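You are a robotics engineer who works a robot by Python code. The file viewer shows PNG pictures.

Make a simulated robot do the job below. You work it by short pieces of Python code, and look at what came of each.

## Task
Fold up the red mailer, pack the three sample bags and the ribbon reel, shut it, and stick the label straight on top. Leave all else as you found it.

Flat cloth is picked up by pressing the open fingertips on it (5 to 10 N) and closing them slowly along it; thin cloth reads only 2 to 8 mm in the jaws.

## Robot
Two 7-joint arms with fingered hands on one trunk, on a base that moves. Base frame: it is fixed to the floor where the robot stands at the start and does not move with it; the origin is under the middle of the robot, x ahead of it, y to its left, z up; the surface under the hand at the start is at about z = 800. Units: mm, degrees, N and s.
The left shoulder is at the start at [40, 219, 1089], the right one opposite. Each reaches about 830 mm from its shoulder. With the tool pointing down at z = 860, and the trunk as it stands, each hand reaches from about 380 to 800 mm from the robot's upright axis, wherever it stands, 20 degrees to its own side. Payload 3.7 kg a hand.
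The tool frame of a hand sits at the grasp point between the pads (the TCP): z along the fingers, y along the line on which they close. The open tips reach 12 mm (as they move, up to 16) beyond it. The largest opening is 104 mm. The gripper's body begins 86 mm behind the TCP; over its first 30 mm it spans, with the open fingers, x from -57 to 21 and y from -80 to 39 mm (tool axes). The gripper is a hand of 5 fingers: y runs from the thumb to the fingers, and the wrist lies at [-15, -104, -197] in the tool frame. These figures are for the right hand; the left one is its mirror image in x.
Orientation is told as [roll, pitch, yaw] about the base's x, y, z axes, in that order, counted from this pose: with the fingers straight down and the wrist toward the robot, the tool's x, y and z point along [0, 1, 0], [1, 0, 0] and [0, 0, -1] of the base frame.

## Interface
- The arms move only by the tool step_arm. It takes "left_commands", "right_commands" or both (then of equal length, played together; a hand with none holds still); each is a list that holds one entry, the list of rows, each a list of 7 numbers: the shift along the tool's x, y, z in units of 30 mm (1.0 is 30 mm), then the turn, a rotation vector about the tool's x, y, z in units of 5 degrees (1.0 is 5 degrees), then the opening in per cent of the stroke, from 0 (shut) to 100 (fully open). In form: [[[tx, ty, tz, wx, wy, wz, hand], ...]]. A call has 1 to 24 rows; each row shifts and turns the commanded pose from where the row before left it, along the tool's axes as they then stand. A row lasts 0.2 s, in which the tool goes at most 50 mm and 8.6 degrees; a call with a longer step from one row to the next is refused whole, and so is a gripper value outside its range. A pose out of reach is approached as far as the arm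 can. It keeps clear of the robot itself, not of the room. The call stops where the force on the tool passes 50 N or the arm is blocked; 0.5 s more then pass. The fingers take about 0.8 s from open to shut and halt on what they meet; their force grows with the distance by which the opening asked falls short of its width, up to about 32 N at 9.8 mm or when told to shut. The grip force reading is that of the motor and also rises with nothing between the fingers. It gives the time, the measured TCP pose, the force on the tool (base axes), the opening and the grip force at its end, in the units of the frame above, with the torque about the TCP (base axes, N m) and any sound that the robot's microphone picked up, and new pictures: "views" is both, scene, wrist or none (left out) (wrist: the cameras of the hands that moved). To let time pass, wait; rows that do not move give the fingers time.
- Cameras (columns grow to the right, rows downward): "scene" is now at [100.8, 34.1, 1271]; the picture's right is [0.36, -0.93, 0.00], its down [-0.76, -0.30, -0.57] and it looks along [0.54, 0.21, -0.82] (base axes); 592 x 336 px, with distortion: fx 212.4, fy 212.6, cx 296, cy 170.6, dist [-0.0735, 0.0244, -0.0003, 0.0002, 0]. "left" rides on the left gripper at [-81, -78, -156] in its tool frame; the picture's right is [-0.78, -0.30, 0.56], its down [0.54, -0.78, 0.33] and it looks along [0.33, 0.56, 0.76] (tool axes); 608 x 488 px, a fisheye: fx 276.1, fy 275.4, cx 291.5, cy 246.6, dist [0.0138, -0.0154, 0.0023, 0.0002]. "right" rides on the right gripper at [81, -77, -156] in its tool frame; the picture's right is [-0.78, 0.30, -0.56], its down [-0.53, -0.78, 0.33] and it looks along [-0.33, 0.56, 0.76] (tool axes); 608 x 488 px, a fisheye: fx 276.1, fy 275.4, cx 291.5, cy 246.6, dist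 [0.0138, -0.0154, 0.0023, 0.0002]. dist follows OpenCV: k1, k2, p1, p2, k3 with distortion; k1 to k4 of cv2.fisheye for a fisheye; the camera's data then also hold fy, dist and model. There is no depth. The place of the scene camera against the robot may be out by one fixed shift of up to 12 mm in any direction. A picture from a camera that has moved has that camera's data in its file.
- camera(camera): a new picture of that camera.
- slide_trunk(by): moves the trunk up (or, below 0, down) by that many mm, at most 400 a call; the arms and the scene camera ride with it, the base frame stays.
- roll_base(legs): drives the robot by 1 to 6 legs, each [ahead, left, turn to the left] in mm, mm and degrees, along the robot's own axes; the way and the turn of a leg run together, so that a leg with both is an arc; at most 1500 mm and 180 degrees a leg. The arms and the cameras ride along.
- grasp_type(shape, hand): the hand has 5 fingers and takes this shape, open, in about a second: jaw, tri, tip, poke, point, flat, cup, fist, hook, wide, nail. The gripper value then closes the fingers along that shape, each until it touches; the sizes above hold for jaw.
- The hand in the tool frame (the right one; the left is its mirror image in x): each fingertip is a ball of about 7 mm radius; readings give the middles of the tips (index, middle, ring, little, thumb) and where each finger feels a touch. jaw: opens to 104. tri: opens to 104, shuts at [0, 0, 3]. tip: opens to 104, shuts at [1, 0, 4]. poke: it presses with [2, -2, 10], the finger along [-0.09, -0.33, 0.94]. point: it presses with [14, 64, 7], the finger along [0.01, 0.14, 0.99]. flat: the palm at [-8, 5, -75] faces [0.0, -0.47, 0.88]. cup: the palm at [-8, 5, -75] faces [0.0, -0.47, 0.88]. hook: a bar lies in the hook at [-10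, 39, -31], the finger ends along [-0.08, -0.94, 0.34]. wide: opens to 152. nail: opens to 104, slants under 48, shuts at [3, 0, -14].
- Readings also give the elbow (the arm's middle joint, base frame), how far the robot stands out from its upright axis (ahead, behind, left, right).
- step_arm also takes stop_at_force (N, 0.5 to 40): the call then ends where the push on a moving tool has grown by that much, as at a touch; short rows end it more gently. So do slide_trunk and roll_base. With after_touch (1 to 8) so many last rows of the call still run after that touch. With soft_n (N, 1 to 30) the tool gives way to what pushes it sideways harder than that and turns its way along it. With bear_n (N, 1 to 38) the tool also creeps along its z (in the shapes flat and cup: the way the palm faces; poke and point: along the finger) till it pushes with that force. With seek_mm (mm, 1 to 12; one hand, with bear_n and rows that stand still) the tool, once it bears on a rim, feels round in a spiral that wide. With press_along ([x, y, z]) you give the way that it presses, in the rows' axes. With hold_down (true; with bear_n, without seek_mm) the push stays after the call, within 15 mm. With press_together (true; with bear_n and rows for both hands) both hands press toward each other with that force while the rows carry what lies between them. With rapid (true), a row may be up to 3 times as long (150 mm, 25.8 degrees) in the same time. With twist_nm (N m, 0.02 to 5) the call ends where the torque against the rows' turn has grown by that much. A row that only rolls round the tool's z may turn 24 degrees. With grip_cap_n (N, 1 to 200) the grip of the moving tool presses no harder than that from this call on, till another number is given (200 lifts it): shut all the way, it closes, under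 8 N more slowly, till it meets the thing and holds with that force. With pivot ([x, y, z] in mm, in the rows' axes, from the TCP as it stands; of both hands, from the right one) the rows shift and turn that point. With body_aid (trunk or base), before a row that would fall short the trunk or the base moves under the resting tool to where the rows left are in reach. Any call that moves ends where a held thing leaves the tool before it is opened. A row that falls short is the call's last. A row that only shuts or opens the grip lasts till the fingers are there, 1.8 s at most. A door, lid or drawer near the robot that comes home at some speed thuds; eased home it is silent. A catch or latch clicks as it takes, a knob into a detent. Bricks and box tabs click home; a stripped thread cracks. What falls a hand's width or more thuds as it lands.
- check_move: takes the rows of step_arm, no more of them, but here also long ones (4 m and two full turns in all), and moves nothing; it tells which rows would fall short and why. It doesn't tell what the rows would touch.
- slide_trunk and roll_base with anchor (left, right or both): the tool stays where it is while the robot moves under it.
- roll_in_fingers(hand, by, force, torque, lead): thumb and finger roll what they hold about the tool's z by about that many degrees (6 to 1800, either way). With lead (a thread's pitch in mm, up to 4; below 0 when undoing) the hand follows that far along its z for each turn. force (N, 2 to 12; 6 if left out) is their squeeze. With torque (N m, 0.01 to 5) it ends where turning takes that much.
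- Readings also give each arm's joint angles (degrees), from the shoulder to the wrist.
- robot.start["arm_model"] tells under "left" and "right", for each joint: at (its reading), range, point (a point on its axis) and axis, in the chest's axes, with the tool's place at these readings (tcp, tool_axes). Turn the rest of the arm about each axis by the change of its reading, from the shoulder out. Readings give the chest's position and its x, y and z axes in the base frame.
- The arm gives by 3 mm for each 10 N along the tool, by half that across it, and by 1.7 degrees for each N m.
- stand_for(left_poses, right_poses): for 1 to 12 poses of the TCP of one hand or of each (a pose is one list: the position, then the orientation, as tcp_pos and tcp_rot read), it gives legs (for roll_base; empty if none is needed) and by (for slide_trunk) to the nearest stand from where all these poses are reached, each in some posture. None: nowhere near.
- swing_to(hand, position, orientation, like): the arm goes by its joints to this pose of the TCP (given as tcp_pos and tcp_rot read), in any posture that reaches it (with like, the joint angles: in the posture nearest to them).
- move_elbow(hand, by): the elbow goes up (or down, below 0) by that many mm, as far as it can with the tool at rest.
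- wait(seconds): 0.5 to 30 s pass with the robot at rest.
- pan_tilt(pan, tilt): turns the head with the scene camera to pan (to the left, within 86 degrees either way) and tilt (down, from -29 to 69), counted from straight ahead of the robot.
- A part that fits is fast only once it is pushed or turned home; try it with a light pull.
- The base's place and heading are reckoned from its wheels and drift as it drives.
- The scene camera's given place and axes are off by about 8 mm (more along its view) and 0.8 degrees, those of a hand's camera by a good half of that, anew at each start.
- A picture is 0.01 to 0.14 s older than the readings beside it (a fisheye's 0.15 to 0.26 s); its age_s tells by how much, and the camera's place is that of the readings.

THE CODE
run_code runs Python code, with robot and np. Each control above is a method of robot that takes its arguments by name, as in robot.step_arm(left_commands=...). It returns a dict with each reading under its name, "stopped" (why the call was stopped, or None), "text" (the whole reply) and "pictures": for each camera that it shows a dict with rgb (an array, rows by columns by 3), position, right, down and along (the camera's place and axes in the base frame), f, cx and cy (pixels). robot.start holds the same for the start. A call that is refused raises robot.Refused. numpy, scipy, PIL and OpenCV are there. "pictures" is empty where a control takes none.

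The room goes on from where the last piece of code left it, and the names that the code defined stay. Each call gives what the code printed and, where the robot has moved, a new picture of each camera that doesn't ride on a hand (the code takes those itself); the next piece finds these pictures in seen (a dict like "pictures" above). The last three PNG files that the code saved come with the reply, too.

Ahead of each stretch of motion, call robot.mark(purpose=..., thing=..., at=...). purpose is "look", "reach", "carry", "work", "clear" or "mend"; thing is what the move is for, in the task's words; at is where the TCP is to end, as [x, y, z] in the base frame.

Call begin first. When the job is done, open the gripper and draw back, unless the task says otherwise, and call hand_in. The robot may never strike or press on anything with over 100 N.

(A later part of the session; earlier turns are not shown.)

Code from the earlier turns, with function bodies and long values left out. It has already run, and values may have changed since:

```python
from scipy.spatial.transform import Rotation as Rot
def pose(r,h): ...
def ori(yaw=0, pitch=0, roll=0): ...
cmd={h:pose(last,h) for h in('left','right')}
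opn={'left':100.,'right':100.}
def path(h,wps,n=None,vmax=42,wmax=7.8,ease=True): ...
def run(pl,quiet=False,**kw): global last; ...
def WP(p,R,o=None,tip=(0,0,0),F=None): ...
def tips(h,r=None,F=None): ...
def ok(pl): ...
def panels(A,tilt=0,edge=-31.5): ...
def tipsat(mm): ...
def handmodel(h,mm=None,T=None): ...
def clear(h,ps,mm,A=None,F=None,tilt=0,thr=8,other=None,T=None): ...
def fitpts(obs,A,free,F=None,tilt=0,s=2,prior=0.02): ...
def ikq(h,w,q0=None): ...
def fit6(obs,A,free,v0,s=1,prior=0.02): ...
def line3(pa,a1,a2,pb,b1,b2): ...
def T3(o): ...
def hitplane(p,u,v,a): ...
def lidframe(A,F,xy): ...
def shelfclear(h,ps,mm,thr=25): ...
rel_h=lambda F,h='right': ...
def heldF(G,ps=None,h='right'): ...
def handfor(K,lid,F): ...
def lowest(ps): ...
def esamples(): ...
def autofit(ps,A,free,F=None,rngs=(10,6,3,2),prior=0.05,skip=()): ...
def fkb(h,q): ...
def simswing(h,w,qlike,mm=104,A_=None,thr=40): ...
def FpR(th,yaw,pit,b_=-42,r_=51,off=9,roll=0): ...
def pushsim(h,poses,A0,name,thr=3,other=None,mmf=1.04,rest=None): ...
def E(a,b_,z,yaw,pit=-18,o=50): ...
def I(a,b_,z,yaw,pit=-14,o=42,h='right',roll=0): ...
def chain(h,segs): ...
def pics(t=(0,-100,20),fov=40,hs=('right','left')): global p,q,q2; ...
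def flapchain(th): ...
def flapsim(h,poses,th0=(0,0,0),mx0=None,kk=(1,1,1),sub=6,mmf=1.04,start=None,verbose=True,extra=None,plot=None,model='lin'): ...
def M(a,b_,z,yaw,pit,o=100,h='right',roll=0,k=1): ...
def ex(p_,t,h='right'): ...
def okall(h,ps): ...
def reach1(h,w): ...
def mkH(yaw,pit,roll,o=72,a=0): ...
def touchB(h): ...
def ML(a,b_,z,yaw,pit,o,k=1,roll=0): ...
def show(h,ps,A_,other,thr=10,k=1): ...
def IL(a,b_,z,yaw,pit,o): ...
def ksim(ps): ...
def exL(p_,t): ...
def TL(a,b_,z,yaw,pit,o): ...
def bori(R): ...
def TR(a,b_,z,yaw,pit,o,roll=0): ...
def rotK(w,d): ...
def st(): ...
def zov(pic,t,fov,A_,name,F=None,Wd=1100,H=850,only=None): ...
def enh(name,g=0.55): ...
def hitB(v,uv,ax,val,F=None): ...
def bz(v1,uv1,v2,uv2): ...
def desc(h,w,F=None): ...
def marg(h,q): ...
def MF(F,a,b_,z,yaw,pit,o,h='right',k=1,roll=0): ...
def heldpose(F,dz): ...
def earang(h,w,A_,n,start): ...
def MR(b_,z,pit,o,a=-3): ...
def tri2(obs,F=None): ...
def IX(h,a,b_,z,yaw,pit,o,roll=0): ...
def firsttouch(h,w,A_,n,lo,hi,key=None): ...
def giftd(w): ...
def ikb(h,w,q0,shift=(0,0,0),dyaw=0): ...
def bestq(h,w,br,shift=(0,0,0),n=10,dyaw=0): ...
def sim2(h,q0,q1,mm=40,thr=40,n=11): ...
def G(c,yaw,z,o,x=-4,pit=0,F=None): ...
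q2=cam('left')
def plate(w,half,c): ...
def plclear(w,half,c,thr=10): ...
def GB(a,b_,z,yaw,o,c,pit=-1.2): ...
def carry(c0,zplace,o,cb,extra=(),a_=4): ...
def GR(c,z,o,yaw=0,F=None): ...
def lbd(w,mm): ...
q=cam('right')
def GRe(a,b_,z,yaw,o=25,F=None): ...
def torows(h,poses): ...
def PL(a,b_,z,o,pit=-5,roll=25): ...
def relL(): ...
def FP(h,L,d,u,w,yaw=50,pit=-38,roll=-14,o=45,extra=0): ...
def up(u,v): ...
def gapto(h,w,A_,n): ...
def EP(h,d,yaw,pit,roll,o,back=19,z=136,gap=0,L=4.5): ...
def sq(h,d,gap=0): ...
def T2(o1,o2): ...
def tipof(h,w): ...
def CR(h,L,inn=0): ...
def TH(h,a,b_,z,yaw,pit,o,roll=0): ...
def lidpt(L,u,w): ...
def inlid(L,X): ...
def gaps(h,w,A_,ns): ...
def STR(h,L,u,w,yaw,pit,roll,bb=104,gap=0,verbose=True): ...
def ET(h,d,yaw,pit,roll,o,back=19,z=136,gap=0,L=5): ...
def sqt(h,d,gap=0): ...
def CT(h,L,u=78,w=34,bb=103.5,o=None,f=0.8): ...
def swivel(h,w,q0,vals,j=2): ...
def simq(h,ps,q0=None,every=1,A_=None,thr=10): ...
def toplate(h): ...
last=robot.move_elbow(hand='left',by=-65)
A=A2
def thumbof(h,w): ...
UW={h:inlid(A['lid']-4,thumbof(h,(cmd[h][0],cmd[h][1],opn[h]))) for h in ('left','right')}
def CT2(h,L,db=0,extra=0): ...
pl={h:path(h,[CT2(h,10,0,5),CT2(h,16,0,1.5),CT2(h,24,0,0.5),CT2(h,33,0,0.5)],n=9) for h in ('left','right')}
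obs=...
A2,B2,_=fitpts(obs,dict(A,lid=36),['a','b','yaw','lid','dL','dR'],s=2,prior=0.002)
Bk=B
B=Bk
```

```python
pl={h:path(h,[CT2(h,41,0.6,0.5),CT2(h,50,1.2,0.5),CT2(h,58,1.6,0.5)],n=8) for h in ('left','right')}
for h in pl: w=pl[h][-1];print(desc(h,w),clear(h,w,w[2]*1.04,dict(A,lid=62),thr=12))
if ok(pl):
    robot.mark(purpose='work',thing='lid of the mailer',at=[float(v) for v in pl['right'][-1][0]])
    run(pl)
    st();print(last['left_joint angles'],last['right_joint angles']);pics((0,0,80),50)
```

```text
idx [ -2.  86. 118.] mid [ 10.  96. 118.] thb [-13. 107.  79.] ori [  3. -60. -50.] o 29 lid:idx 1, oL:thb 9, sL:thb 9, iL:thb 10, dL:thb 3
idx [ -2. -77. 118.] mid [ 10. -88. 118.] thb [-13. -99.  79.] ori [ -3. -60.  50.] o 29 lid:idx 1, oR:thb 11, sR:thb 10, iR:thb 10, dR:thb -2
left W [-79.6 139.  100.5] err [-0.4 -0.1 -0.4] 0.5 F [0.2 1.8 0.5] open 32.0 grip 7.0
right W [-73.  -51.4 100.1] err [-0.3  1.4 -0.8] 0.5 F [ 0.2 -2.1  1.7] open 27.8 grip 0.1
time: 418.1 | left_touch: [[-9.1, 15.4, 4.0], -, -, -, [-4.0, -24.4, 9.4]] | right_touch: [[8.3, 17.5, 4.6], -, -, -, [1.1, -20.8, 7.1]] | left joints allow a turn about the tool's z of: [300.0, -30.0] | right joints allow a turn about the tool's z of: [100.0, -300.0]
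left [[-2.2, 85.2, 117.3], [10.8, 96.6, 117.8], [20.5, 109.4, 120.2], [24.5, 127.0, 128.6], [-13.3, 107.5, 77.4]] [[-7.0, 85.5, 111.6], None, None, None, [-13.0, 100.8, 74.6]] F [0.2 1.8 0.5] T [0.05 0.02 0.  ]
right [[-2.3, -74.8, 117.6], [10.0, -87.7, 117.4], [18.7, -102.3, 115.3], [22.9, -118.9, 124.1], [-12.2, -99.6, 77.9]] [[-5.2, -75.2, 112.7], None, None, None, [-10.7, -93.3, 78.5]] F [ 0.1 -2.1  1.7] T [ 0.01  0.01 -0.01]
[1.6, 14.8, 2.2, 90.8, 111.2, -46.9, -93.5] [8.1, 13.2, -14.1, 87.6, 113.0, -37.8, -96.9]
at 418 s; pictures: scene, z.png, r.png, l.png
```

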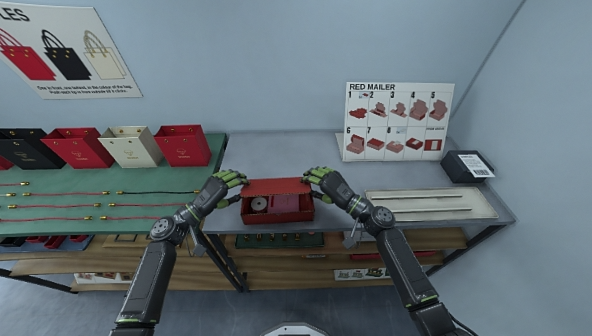

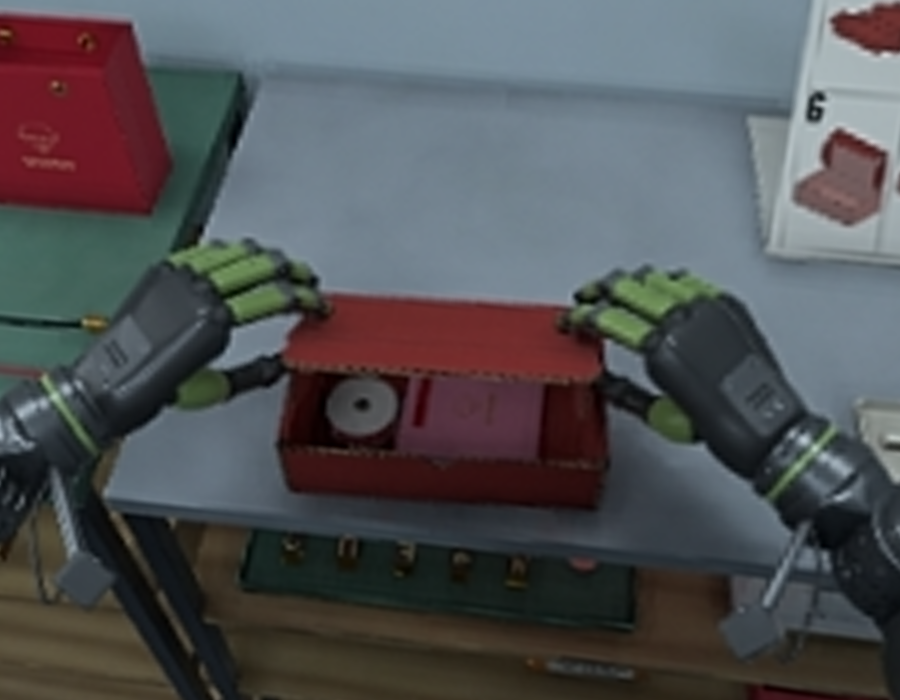

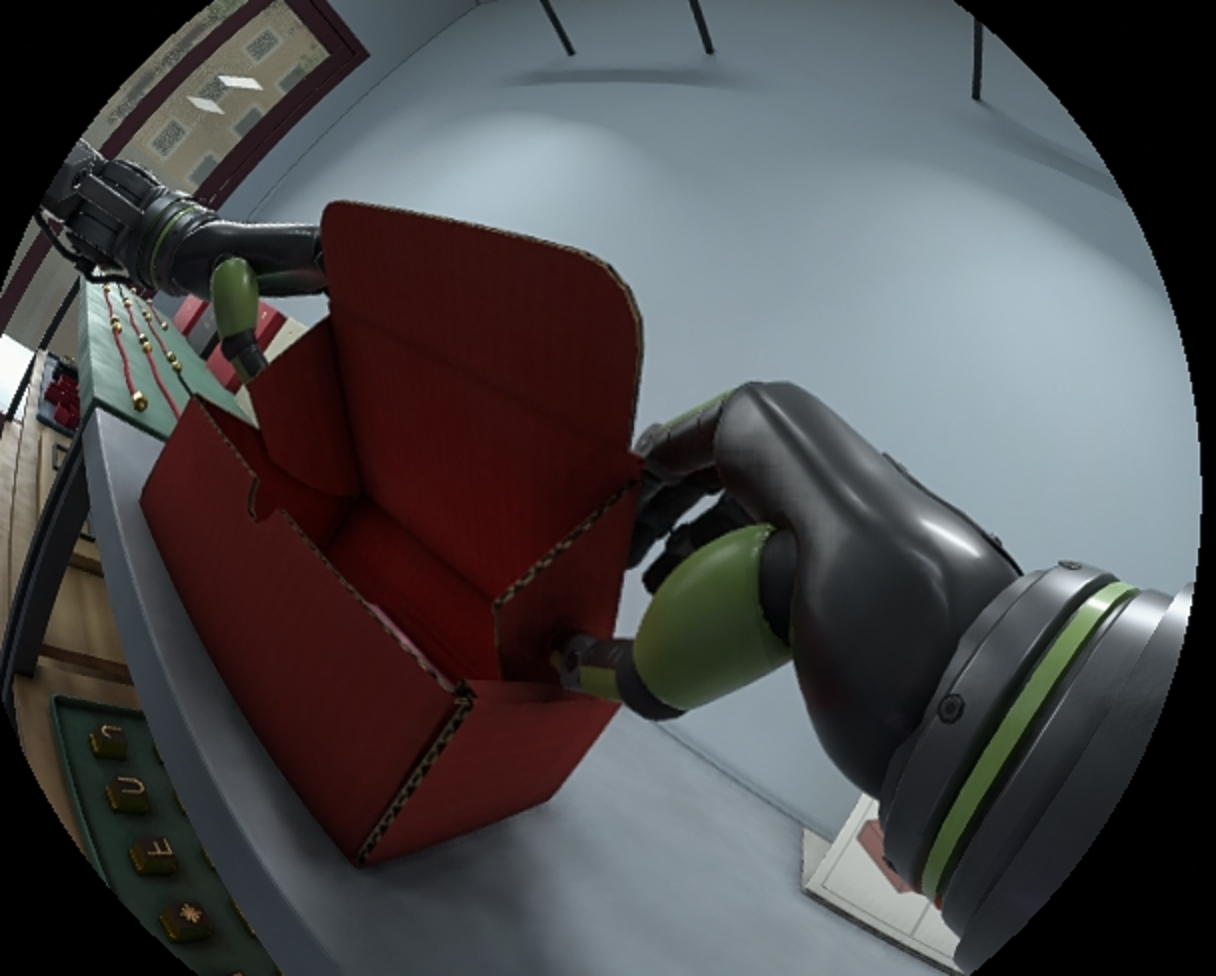

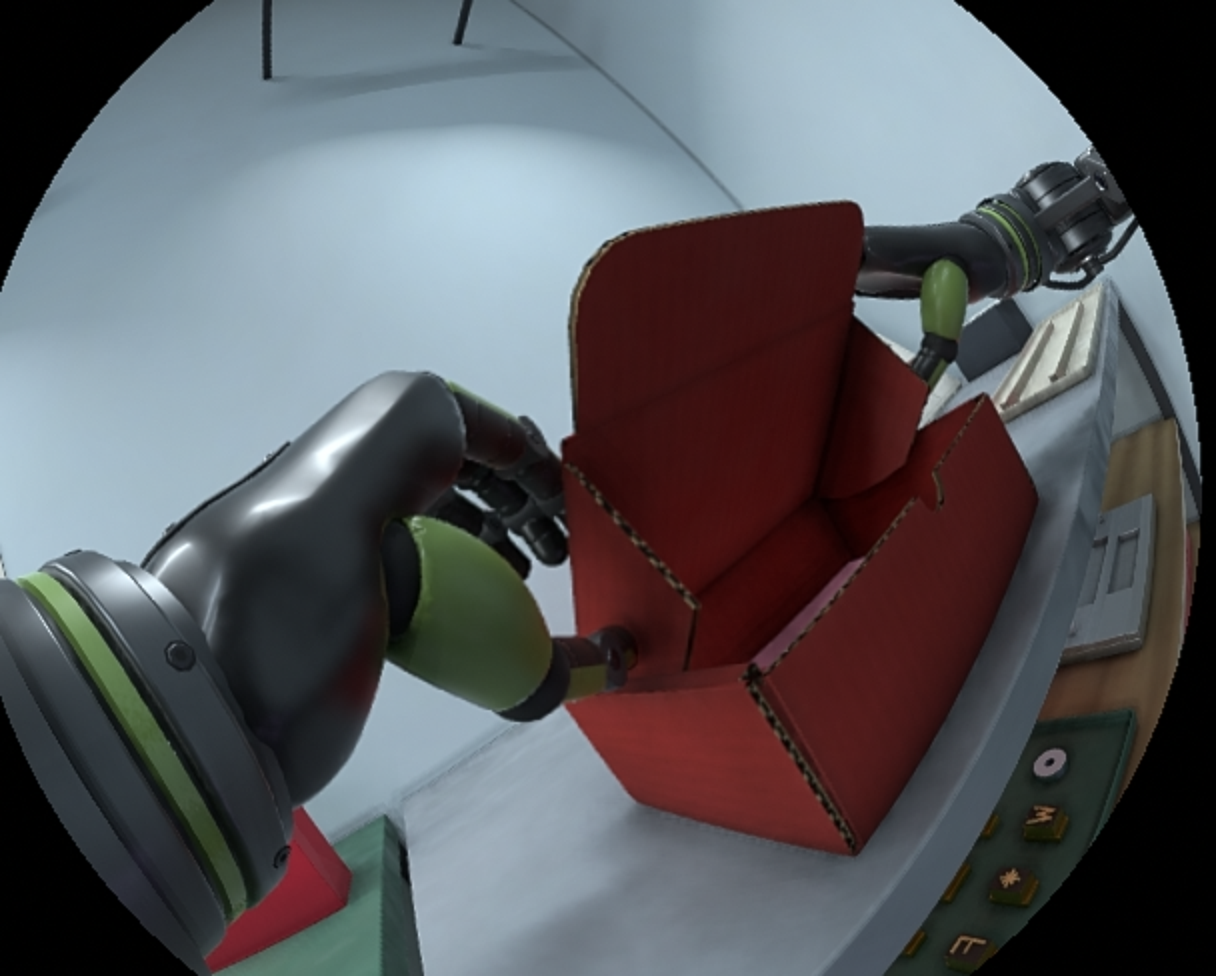

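```python
obs=[(q,'dR',(233,-152),495,604),(q,'lid',(259,-97.5),644,460),(q,'dL',(233,152),246,384),(q,'oL',(-67.5,171.5),193,393),(q,'oR',(-67.5,-108.5),359,868),(q,'oR',(-67.5,-171.5),474,700),(q,'oR',(67.5,-108.5),550,800),(q,'oL',(-67.5,108.5),140,502),
(q2,'dL',(233,152),698,605),(q2,'lid',(259,97.5),562,441),(q2,'dR',(233,-152),929,383),(q2,'oR',(-67.5,-171.5),987,392),(q2,'oL',(-67.5,108.5),857,856),(q2,'oL',(-67.5,171.5),742,678),(q2,'oL',(67.5,108.5),637,802),(q2,'oR',(-67.5,-108.5),1040,497),
(q,'tuck',(316,74),340,201),(q,'tuck',(316,-74),578,250),(q2,'tuck',(316,74),622,234),(q2,'tuck',(316,-74),848,200)]
A2,B2,_=fitpts(obs,dict(A,lid=60,tuck=0),['a','b','yaw','lid','dL','dR','K','tuck'],s=2,prior=0.002)
B=B2;A=A2
for nm,o1,o2 in (('dR top',(495,604),(929,383)),('dL top',(246,384),(698,605)),('tip L',(340,201),(622,234)),('tip R',(578,250),(848,200)),('notch L',(257,478),(915,499)),('notch R',(280,510),(936,470)),('notch bottom',(258,521),(937,509))):
    print(nm,T2(o1,o2))
P=panels(A)[0];print(np.round(P['lid'],1),np.round(P['tuck'][3],1));st()
```

```text
{'a': -72.9, 'b': 37.9, 'yaw': 2.4, 'lid': 50.6, 'dL': 89.5, 'dR': 97.7, 'K': 92.1, 'tuck': 1.4} res [ 2.2  1.8  2.   3.   2.8  1.6  1.   2.4  1.5  2.2  2.9  2.2  1.5  5.6
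  1.7  0.8  2.1 10.4  0.7  2.6]
dR top (array([-51.6, -90.3,  82.9]), array([1.9, 1.9]))
dL top (array([-51.6,  97.9,  81.2]), array([1.4, 1.4]))
tip L (array([-84.4,  74. , 173.4]), array([1.1, 1.1]))
tip R (array([-84.9, -67.5, 173.3]), array([0.9, 0.9]))
notch L (array([-70.4,  11.3,  61.7]), array([0.8, 0.8]))
notch R (array([-70.7, -12.5,  61.5]), array([1.3, 1.3]))
notch bottom (array([-68.7,  -1.6,  50.9]), array([1., 1.]))
[[ 64.2 -97.5  62.2]
 [-38.7 -97.5 140.7]
 [-38.7  97.5 140.7]
 [ 64.2  97.5  62.2]] [-84.8 -74.  174.2]
left [[2.8, 86.4, 117.3], [16.0, 97.6, 117.8], [25.7, 110.4, 120.2], [29.9, 127.9, 128.6], [-8.1, 108.8, 77.4]] [[-2.0, 86.7, 111.6], None, None, None, [-7.8, 102.0, 74.6]] F [0.3 1.8 0.5] T [0.05 0.02 0.  ]
right [[1.4, -73.7, 117.6], [13.5, -86.6, 117.4], [22.2, -101.4, 115.3], [26.2, -117.9, 124.1], [-8.7, -98.4, 77.9]] [[-1.6, -74.0, 112.7], None, None, None, [-7.2, -92.1, 78.5]] F [ 0.1 -2.1  1.7] T [ 0.01  0.01 -0.01]
at 418 s; pictures: none, as the robot has not moved
```

```python
def hinge(A_):
    k=np.radians(A_['K']);return np.array([66.5+63*np.cos(k),-0.8+63*np.sin(k)])
def AL(L,t,K=None):
    K=A['K'] if K is None else K
    return dict(A,K=K,lid=L+90-K,tuck=t,dL=89,dR=89)
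def tuckedge(A_): P=panels(A_)[0]['tuck'];return (P[3]+P[4])/2
OW=146
def TK(L,t,pit,b_=8,h=10,gap=0,yaw=5,K=None,o=OW):
    A_=AL(L,t,K);e=tuckedge(A_);e[1]=b_
    N_,X,r=handmodel('right',o*1.04);it=[i for i,k in enumerate(N_) if k=='thb'];d=X[it[-1]]-X[it[0]];ln=np.linalg.norm(d);d/=ln
    n=np.array([0,d[2],-d[1]]);c=X[it[-1]]-d*h+n*(7+4*h/ln+0.8+gap)
    return WP(e,ori(yaw,pit,0),o,c,B),A_
def LW(L,u=55,b_=46,yaw=65,pit=-40,o=100,gap=0,K=None):
    A_=AL(L,0,K);H=hinge(A_);l=np.radians(L);w=-(7.6+gap)
    return IX('left',H[0]-u*np.sin(l)-w*np.cos(l),b_,H[1]+u*np.cos(l)-w*np.sin(l),yaw,pit,o,0)
wl=LW(54);print(desc('left',wl),clear('left',wl,104,AL(54,0),thr=12),np.round(ikq('left',wl,np.array(last['left_joint angles']))[0]))
qq=None
for L,t,pit in ((53,0,24),(54,12,19),(54,25,12),(55,45,-3),(56,70,-16),(57,90,-25),(58,106,-30)):
    w,A_=TK(L,t,pit)
    print(L,t,desc('right',w),np.round(tuckedge(A_)),'|',clear('right',w,152,A_,thr=14,other=('left',LW(L),104)))
for nm,w in (('start',TK(53,0,24)[0]),('end',TK(58,106,-30)[0])):
    print(nm);swivel('right',w,last['right_joint angles'],[-15,-40,-65,-90])
```

```text
idx [ 24.  46. 101.] mid [ 40.  52. 100.] thb [ -9. 131.  26.] ori [  0. -40. -65.] o 100 lid:idx 0 [ 17.  24. -11.  79.  99. -58. -78.]
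53 0 idx [ 53.  24. 107.] mid [ 52.   7. 107.] thb [-98.   7. 175.] ori [ 0. 24.  5.] o 146 [-85.   0. 174.] | tuck:thb 0
54 12 idx [ 50.  24. 106.] mid [ 49.   8. 106.] thb [-106.    7.  161.] ori [-0. 19.  5.] o 146 [-93.   0. 161.] | tuck:thb 0
54 25 idx [ 52.  25. 112.] mid [ 51.   8. 112.] thb [-109.    7.  147.] ori [ 0. 12.  5.] o 146 [-96.   0. 149.] | tuck:thb 0
55 45 idx [ 55.  25. 129.] mid [ 54.   9. 128.] thb [-110.    7.  121.] ori [ 0. -3.  5.] o 146 [-98.   0. 127.] | tuck:thb 0
56 70 idx [ 59.  25. 138.] mid [ 59.   8. 137.] thb [-100.    7.   93.] ori [  0. -16.   5.] o 146 [-89.   0. 101.] | tuck:thb 0
57 90 idx [ 66.  24. 145.] mid [ 65.   8. 143.] thb [-85.   7.  75.] ori [  0. -25.   5.] o 146 [-75.   0.  85.] | F:thb 13, lid:then 9, tuck:thb 0
58 106 idx [ 74.  24. 148.] mid [ 74.   7. 146.] thb [-70.   7.  66.] ori [  0. -30.   5.] o 146 [-61.   0.  76.] | F:thb -4, lid:then -3, tuck:then -3
start
    [  41.  -27.  -15.   73.  -14. -107.   14.] elbow [-357.  -76.  224.]
    [  50.  -10.  -40.   73.   19. -106.   36.] elbow [-308. -157.  236.]
    [ 65.   1. -65.  73.  47. -96.  52.] elbow [-268. -213.  293.]
    [ 81.   4. -90.  73.  70. -80.  61.] elbow [-245. -232.  371.]
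end
    [  0. -34. -15.  96. -35. -37.   1.] elbow [-534.  -41.  161.]
    [ 15.  -7. -40.  96. -34. -55.  38.] elbow [-462. -171.  123.]
    [ 34.   8. -65.  96. -24. -69.  65.] elbow [-373. -251.  165.]
    [ 56.  13. -90.  96. -12. -76.  88.] elbow [-301. -277.  244.]
at 418 s; pictures: none, as the robot has not moved
```

```python
def rotabout(h,w,pt_,axis,deg,o=None):
    Rr=Rot.from_rotvec(B.R@np.array(axis,float)*np.radians(deg)).as_matrix();c=B.p(pt_)
    return (c+Rr@(w[0]-c),Rr@w[1],w[2] if o is None else o)
cur={h:(cmd[h][0],cmd[h][1],opn[h]) for h in ('left','right')}
ua=[-np.sin(np.radians(53)),0,np.cos(np.radians(53))]
rel1={h:rotabout(h,cur[h],tipof(h,cur[h]),ua,s) for h,s in (('left',8),('right',-12))}
for h in rel1: print(desc(h,cur[h]),'->',desc(h,rel1[h]))
Lw=[LW(53,75,84,55,-47,42,gap=5),LW(53,63,70,62,-41,85,gap=7),LW(53,56,49,65,-40,100,gap=4)]
segL=chain('left',[([rel1['left']],dict(n=2)),(Lw,dict(n=9)),([LW(59,55,46)],dict(n=4))])
simq('left',sum(segL,[]),A_=AL(53,0))
Rw=[IX('right',4,104,134,48,-48,40,0),IX('right',22,120,185,36,-26,85,0),TH('right',-108,85,188,18,4,140,0),TK(59,0,18,b_=-20,h=7,gap=20,yaw=10)[0],TK(59,0,19,b_=0,h=7,gap=7,yaw=7)[0]]
segR=chain('right',[([rel1['right']],dict(n=2)),(Rw,dict(vmax=36))])
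print(len(segR[1]));simq('right',sum(segR,[]),A_=AL(59,0),thr=14)
print(ok({'left':sum(segL,[])}),ok({'right':sum(segR,[])}))
```

```text
idx [  3.  87. 118.] mid [ 16.  97. 118.] thb [ -7. 108.  79.] ori [  3. -60. -50.] o 29 -> idx [  3.  87. 118.] mid [ 15.  98. 116.] thb [ -9. 103.  77.] ori [ -7. -64. -37.] o 29
idx [  1. -76. 118.] mid [ 14. -87. 118.] thb [ -9. -97.  79.] ori [ -3. -60.  49.] o 29 -> idx [  1. -76. 118.] mid [ 13. -88. 116.] thb [-11. -89.  76.] ori [ 14. -66.  27.] o 29
  idx [  3.  87. 118.] mid [ 15.  98. 117.] thb [ -8. 105.  78.] ori [ -2. -62. -44.] o 29 | [  1.  12.   4.  90. 113. -47. -96.] | lid:idx 0, oL:thb 9, sL:thb 8, iL:thb 9, dL:thb -0
  idx [  3.  87. 118.] mid [ 15.  98. 116.] thb [ -9. 103.  77.] ori [ -7. -64. -37.] o 29 | [ -0.   9.   6.  89. 115. -46. -98.] | lid:idx 0, oL:thb 8, sL:thb 7, iL:thb 7, dL:thb -3
  idx [  4.  87. 118.] mid [ 15.  98. 117.] thb [ -9. 104.  77.] ori [ -6. -63. -39.] o 30 | [  0.  10.   5.  90. 114. -46. -96.] | lid:idx 1, oL:thb 8, sL:thb 7, iL:thb 7, dL:thb -2
  idx [  5.  86. 118.] mid [ 17.  97. 117.] thb [ -9. 107.  76.] ori [ -4. -59. -44.] o 33 | [  1.  14.   2.  91. 111. -45. -91.] | lid:idx 2, oL:thb 6, sL:thb 6, iL:thb 7, dL:thb 1
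  idx [  7.  86. 118.] mid [ 20.  96. 117.] thb [ -9. 111.  76.] ori [ -2. -56. -47.] o 35 | [  3.  18.  -0.  91. 108. -45. -86.] | lid:idx 3, oL:thb 6, sL:thb 6, iL:thb 8, dL:thb 5
  idx [  9.  85. 118.] mid [ 22.  95. 117.] thb [ -8. 114.  75.] ori [ -1. -52. -51.] o 38 | [  5.  21.  -2.  91. 105. -45. -82.] | lid:idx 4, oL:thb 7, sL:thb 7, iL:thb 10, dL:thb 8
  idx [ 11.  84. 118.] mid [ 24.  94. 117.] thb [ -7. 118.  75.] ori [ -0. -49. -54.] o 41 | [  7.  24.  -5.  91. 103. -47. -77.] | lid:idx 5, oL:thb 8, sL:thb 8
  idx [ 14.  81. 119.] mid [ 28.  90. 118.] thb [ -7. 125.  71.] ori [  0. -46. -57.] o 52 | [ 10.  26.  -7.  90. 101. -49. -75.] | lid:idx 8
  idx [ 19.  75. 116.] mid [ 34.  83. 115.] thb [ -9. 135.  56.] ori [  0. -43. -60.] o 72 | [ 13.  27.  -9.  86. 101. -53. -75.] | lid:idx 8
  idx [ 24.  63. 109.] mid [ 40.  70. 109.] thb [ -8. 141.  40.] ori [  0. -41. -63.] o 91 | [ 16.  27. -11.  82. 101. -56. -77.] | lid:idx 6
  idx [ 26.  49. 105.] mid [ 42.  55. 105.] thb [ -6. 134.  31.] ori [  0. -40. -65.] o 100 | [ 18.  26. -12.  79. 101. -57. -78.] | lid:idx 4
  idx [ 26.  49. 104.] mid [ 42.  55. 104.] thb [ -7. 133.  30.] ori [ -0. -40. -65.] o 100 | [ 18.  26. -12.  79. 101. -57. -78.] | lid:idx 2
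  idx [ 24.  48. 101.] mid [ 40.  54. 101.] thb [ -9. 132.  27.] ori [ -0. -40. -65.] o 100 | [ 18.  26. -12.  79. 101. -57. -78.] | lid:idx -1
  idx [22. 46. 98.] mid [38. 53. 98.] thb [-11. 131.  24.] ori [  0. -40. -65.] o 100 | [ 17.  26. -12.  79. 101. -57. -79.] | lid:idx -4
  idx [21. 46. 97.] mid [37. 52. 97.] thb [-12. 131.  23.] ori [  0. -40. -65.] o 100 | [ 17.  26. -12.  79. 101. -57. -79.] | lid:idx -6, dL:palm 9
17
  idx [  2. -76. 118.] mid [ 13. -88. 117.] thb [-10. -93.  78.] ori [  4. -63.  40.] o 29 | [   6.    9.  -11.   86.  116.  -37. -101.] | lid:idx 8, eFR:thb 14, oR:thb 9, sR:thb 9, iR:thb 9, dR:thb -8
  idx [  1. -76. 118.] mid [ 13. -88. 116.] thb [-11. -89.  76.] ori [ 14. -66.  27.] o 29 | [   3.    4.   -8.   86.  119.  -38. -105.] | lid:idx 8, eFR:thb 10, oR:thb 7, sR:thb 7, iR:thb 7, dR:thb -8
  idx [  2. -81. 119.] mid [ 13. -93. 117.] thb [-12. -96.  77.] ori [ 11. -64.  32.] o 30 | [   4.    7.  -10.   87.  117.  -36. -101.] | lid:idx 9, eFR:thb 13, oR:thb 8, sR:thb 8, iR:thb 8, dR:thb -6
  idx [  3. -90. 123.] mid [  15. -102.  122.] thb [ -13. -111.   80.] ori [  5. -58.  39.] o 34 | [  7.  15. -15.  91. 111. -32. -89.] | lid:idx 13, oR:thb 11, sR:thb 11, iR:thb 12, dR:thb 5
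  idx [  4. -98. 129.] mid [  16. -109.  127.] thb [ -15. -125.   86.] ori [  2. -53.  44.] o 37 | [ 10.  22. -20.  94. 104. -30. -77.] | 
  idx [   5. -105.  135.] mid [  17. -116.  135.] thb [ -18. -138.   93.] ori [  0. -47.  47.] o 42 | [ 14.  28. -24.  96.  96. -30. -64.] | 
  idx [   8. -111.  150.] mid [  20. -122.  149.] thb [ -25. -152.  104.] ori [  1. -42.  44.] o 53 | [ 15.  30. -22. 102.  76. -33. -41.] | 
  idx [  13. -117.  168.] mid [  24. -129.  167.] thb [ -34. -165.  121.] ori [  1. -36.  41.] o 65 | [ 16.  29. -20. 108.  60. -42. -25.] | 
  idx [  18. -120.  181.] mid [  29. -133.  181.] thb [ -43. -175.  135.] ori [  0. -30.  38.] o 76 | [ 19.  28. -19. 112.  51. -52. -14.] | 
  idx [  23. -119.  185.] mid [  34. -133.  184.] thb [ -51. -179.  142.] ori [  0. -25.  35.] o 88 | [ 22.  26. -20. 114.  44. -60.  -6.] | 
  idx [  29. -110.  183.] mid [  38. -124.  182.] thb [ -61. -172.  147.] ori [  1. -19.  32.] o 98 | [ 25.  24. -22. 114.  38. -69.   1.] | 
  idx [ 32. -94. 183.] mid [  41. -109.  182.] thb [ -73. -157.  155.] ori [  1. -14.  28.] o 108 | [ 29.  20. -26. 114.  32. -78.   7.] | 
  idx [ 36. -74. 182.] mid [ 42. -90. 181.] thb [ -85. -136.  165.] ori [ 1. -8. 25.] o 118 | [ 33.  16. -29. 112.  27. -86.  13.] | 
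  idx [ 39. -53. 180.] mid [ 44. -69. 179.] thb [ -96. -113.  175.] ori [ 1. -2. 22.] o 128 | [ 37.  11. -33. 109.  23. -94.  18.] | 
  idx [ 42. -34. 177.] mid [ 45. -51. 176.] thb [-106.  -89.  186.] ori [ 0.  3. 19.] o 138 | [  41.    6.  -36.  105.   20. -100.   22.] | 
  idx [ 39. -19. 163.] mid [ 41. -36. 163.] thb [-114.  -66.  189.] ori [ 0.  9. 15.] o 142 | [  43.    2.  -37.  100.   19. -105.   26.] | 
  idx [ 34.  -4. 138.] mid [ 36. -21. 138.] thb [-120.  -42.  179.] ori [ 0. 14. 12.] o 144 | [  43.   -2.  -39.   94.   17. -107.   29.] | 
  idx [ 37.  13. 117.] mid [ 38.  -4. 117.] thb [-117.  -15.  170.] ori [ 0. 18.  9.] o 146 | [  44.   -6.  -40.   86.   16. -107.   32.] | 
  idx [ 44.  21. 110.] mid [ 44.   4. 110.] thb [-111.   -2.  165.] ori [ 0. 19.  7.] o 146 | [  45.   -8.  -40.   82.   15. -106.   34.] | tuck:thb 7
True True
at 418 s; pictures: scene
```

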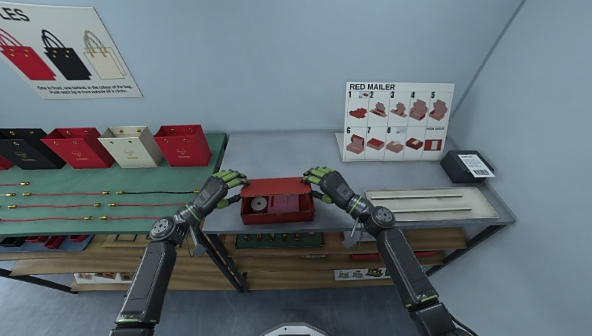

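```python
tl=tipof('left',cur['left']);tr=tipof('right',cur['right'])
rel1={'left':IX('left',tl[0],tl[1],tl[2],52,-50,29,2),'right':IX('right',tr[0],-tr[1],tr[2],51,-45,29,2)}
for h in rel1: print(desc(h,rel1[h]))
Lw=[LW(53,77,84,56,-45,42,gap=5),LW(53,63,70,62,-41,85,gap=7),LW(53,56,49,65,-40,100,gap=4)]
segL=chain('left',[([rel1['left']],dict(n=3)),(Lw,dict(n=7)),([LW(58,55,46)],dict(n=3))])
psL=sum(segL,[]);psR=path('right',[rel1['right']],n=3);psR=psR+[psR[-1]]*(len(psL)-3)
print([clear('left',w,w[2]*1.04,AL(53,0),thr=5) for w in psL])
pl={'left':psL,'right':psR}
if ok(pl):
    robot.mark(purpose='reach',thing='lid of the mailer',at=[float(v) for v in psL[-1][0]])
    run(pl)
    st();print(last['left_joint angles'],last['right_joint angles']);pics((0,0,80),50)
```

```text
idx [  3.  87. 118.] mid [ 16.  97. 118.] thb [-11. 113.  84.] ori [  2. -50. -52.] o 29
idx [  1. -76. 118.] mid [ 14. -87. 118.] thb [ -14. -105.   86.] ori [ -2. -45.  51.] o 29
['lid:idx 0, dL:thb 4', 'lid:idx 0', 'lid:idx 0', 'lid:idx 1', 'lid:idx 4', '', '', '', '', 'lid:idx 4', 'lid:idx 1', 'lid:idx -2', 'lid:idx -5']
left W [-68.4 127.9  64.6] err [ 1.  -0.9  1.7] 0.3 F [0.7 0.  1.7] open 98.9 grip 0.0
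right W [-75.1 -55.2 103.4] err [-0.5  1.  -1.7] 0.2 F [0.1 0.1 2.3] open 30.0 grip 0.0
time: 421.2 | left_touch: [[-8.6, 55.1, 3.9], -, -, -, -] | right_touch: [[9.3, 17.4, 5.9], -, -, -, -] | left joints allow a turn about the tool's z of: [130.0, -100.0] | right joints allow a turn about the tool's z of: [10.0, -280.0]
left [[23.7, 45.3, 100.5], [38.9, 51.3, 99.5], [53.8, 59.8, 102.5], [58.9, 80.5, 115.2], [-11.4, 129.0, 24.9]] [[19.6, 45.8, 97.2], None, None, None, None] F [ 0.7 -0.   1.7] T [-0.11  0.04  0.07]
right [[2.1, -73.9, 115.6], [13.9, -86.6, 116.4], [22.8, -101.3, 115.6], [29.1, -115.8, 126.5], [-13.8, -105.0, 84.8]] [[-2.7, -74.2, 111.2], None, None, None, None] F [0.1 0.1 2.3] T [-0.02 -0.02 -0.04]
[16.7, 25.7, -12.5, 80.8, 100.5, -55.9, -77.6] [17.9, 29.1, -31.7, 95.8, 92.2, -26.3, -60.2]
at 421 s; pictures: scene, z.png, r.png, l.png
```

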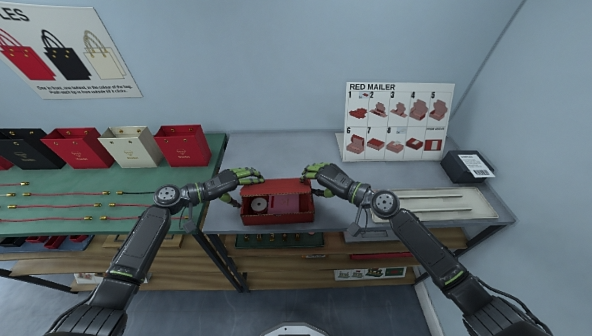

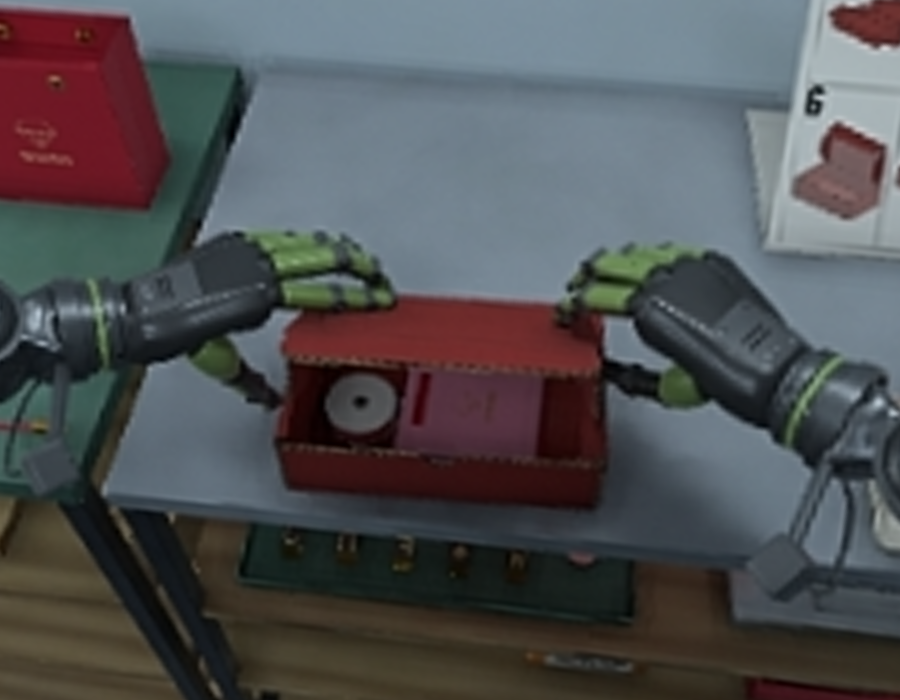

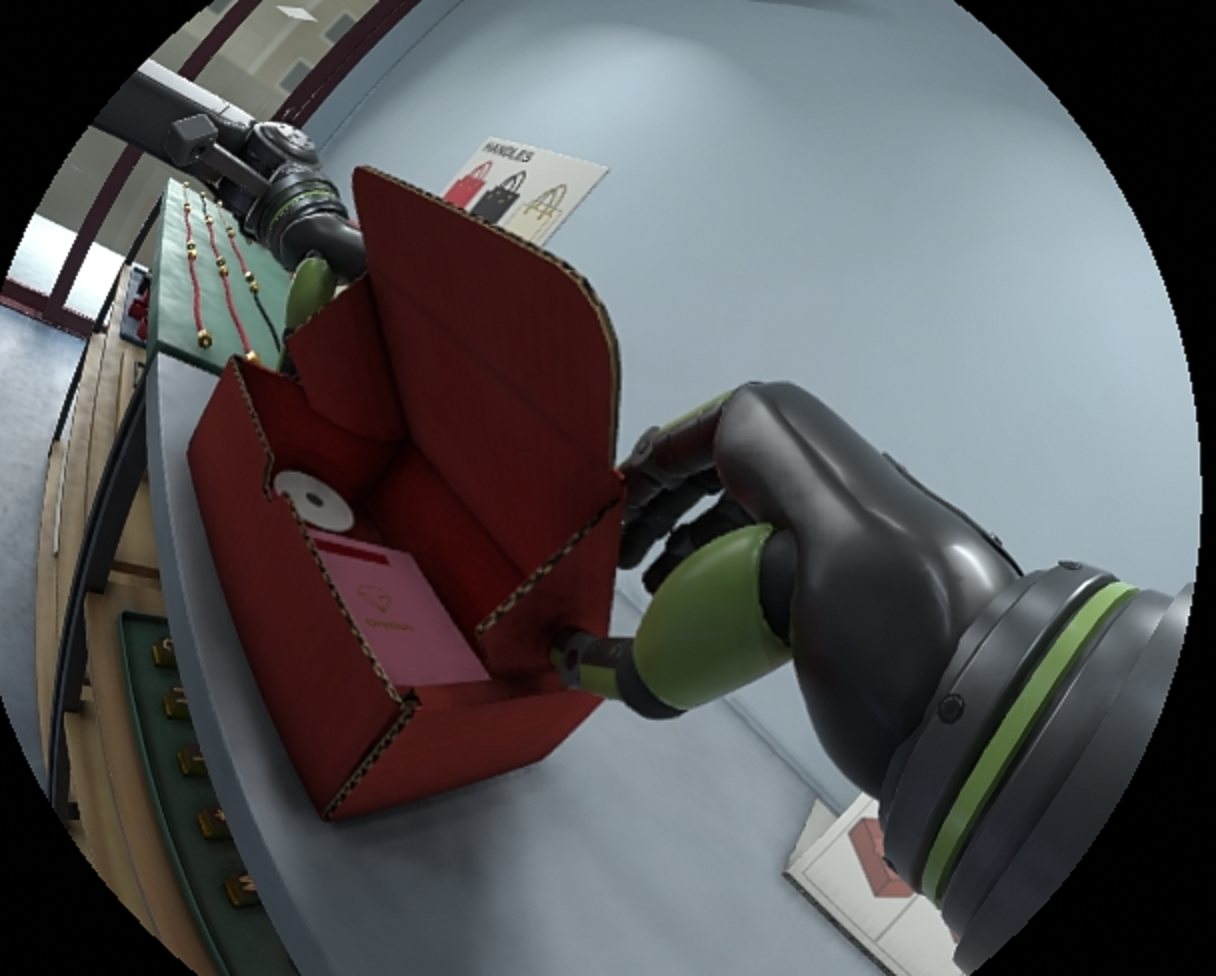

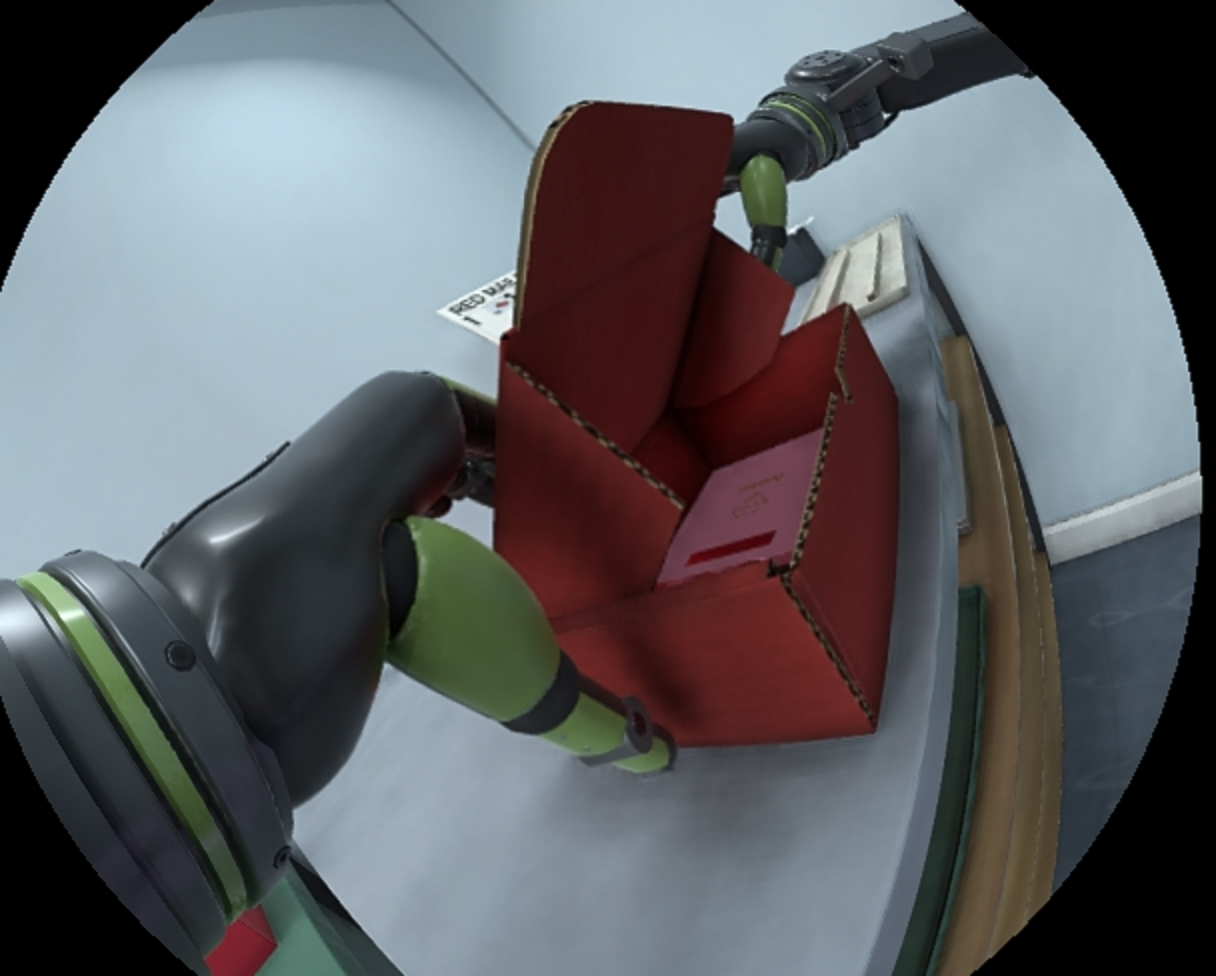

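```python
obs=[(q,'dR',(233,-152),477,634),(q,'lid',(259,-97.5),626,476),(q,'dL',(233,152),285,339),(q,'oL',(-67.5,171.5),232,355),(q,'oR',(-67.5,-108.5),327,822),(q,'oR',(-67.5,-171.5),420,706),(q,'oR',(67.5,-108.5),542,759),(q,'oL',(-67.5,108.5),187,455),
(q2,'dL',(233,152),686,508),(q2,'lid',(259,97.5),502,336),(q2,'dR',(233,-152),796,288),(q2,'oR',(-67.5,-171.5),850,304),(q2,'oL',(-67.5,108.5),874,733),(q2,'oL',(-67.5,171.5),778,578),(q2,'oR',(-67.5,-108.5),899,397),
(q,'tuck',(316,74),360,166),(q,'tuck',(316,-74),563,266),(q2,'tuck',(316,74),588,102),(q2,'tuck',(316,-74),728,113)]
A2,B2,_=fitpts(obs,A,['a','b','yaw','lid','dL','dR','K','tuck'],s=2,prior=0.002)
B=B2;A=A2
for nm,o1,o2 in (('dR top',(477,634),(796,288)),('dL top',(285,339),(686,508)),('tip L',(360,166),(588,102)),('tip R',(563,266),(728,113))):
    print(nm,T2(o1,o2))
P=panels(A)[0];print(np.round(P['lid'],1),np.round(P['tuck'][3],1));st()
print(clear('left',pose(last,'left'),104,A,thr=6),'|',clear('right',pose(last,'right'),30,A,thr=6))
```

```text
{'a': -76.9, 'b': 38.5, 'yaw': 2.4, 'lid': 49.4, 'dL': 87.8, 'dR': 88.2, 'K': 92.3, 'tuck': 3.1} res [0.3 3.1 1.3 0.9 1.5 4.5 0.5 2.1 1.8 0.4 0.8 3.7 2.2 0.4 1.8 2.8 0.9 1.8
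 1.2]
dR top (array([-51.7, -99.2,  84.2]), array([0.1, 0.1]))
dL top (array([-50.6,  98.7,  83.6]), array([1., 1.]))
tip L (array([-82.7,  71. , 175.3]), array([0.2, 0.2]))
tip R (array([-83.6, -72.7, 175.7]), array([0.2, 0.2]))
[[ 64.  -97.5  62.2]
 [-37.5 -97.5 142.5]
 [-37.5  97.5 142.5]
 [ 64.   97.5  62.2]] [-84.1 -74.  175.5]
left [[27.7, 44.5, 100.5], [42.8, 50.6, 99.5], [57.7, 59.0, 102.5], [62.8, 79.7, 115.2], [-7.4, 128.3, 24.9]] [[23.6, 45.0, 97.2], None, None, None, None] F [ 0.7 -0.   1.7] T [-0.11  0.04  0.07]
right [[6.1, -74.7, 115.6], [17.8, -87.4, 116.4], [26.7, -102.1, 115.6], [33.1, -116.5, 126.5], [-9.8, -105.8, 84.8]] [[1.3, -74.9, 111.2], None, None, None, None] F [0.1 0.1 2.3] T [-0.02 -0.02 -0.04]
lid:idx -1 | lid:idx -2, dR:thb -2
at 421 s; pictures: none, as the robot has not moved
```

```python
Rw=[IX('right',10,100,134,49,-42,40,0),IX('right',24,116,182,36,-25,85,0),TH('right',-108,85,192,18,4,140,0),TK(56,2,18,b_=-20,h=7,gap=22,yaw=10)[0],TK(57,2,19,b_=0,h=7,gap=11,yaw=7)[0]]
psR=path('right',Rw,vmax=36)
psL=path('left',[(cmd['left'][0]+B.R@[-3.2,0,-6],cmd['left'][1],100)],n=4);psL=psL+[psL[-1]]*(len(psR)-4)
print(len(psR),[clear('right',w,w[2]*1.04,AL(54,2),thr=9,other=('left',psL[-1],104)) for w in psR])
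pl={'left':psL,'right':psR}
if ok(pl):
    robot.mark(purpose='reach',thing='tuck flap of the mailer lid',at=[float(v) for v in psR[-1][0]])
    run(pl)
    st();print(last['left_joint angles'],last['right_joint angles']);pics((-20,0,100),50)
```

```text
14 ['', '', '', '', '', '', '', '', '', '', '', '', '', 'tuck:thb 8']
left W [-73.  127.3  57.3] err [-0.4 -1.4  0.4] 0.3 F [ 0.2 -0.2  3.4] open 98.5 grip 0.0
right W [-116.3   45.8  131.2] err [-0.8  4.1 -0.2] 0.3 F [0.5 0.2 0.6] open 152.0 grip 0.0
time: 424.6 | left_touch: [[-8.0, 54.8, 6.2], -, -, -, -] | left joints allow a turn about the tool's z of: [130.0, -100.0] | right joints allow a turn about the tool's z of: [80.0, -110.0]
left [[22.0, 44.5, 92.6], [38.2, 50.1, 92.1], [53.2, 58.5, 95.2], [58.3, 79.2, 107.8], [-13.1, 128.4, 17.5]] [[20.0, 43.7, 88.0], None, None, None, None] F [ 0.2 -0.2  3.4] T [-0.13 -0.02  0.01]
right [[42.6, 25.2, 118.3], [44.4, 7.6, 116.6], [48.0, -8.6, 120.9], [52.1, -26.2, 142.0], [-112.9, -0.6, 172.3]] [] F [0.5 0.2 0.6] T [-0.02 -0.01 -0.02]
[16.0, 26.2, -13.4, 80.9, 101.7, -55.1, -78.7] [59.9, 3.7, -62.4, 84.6, 40.3, -98.5, 53.2]
at 425 s; pictures: scene, z.png, r.png, l.png
```

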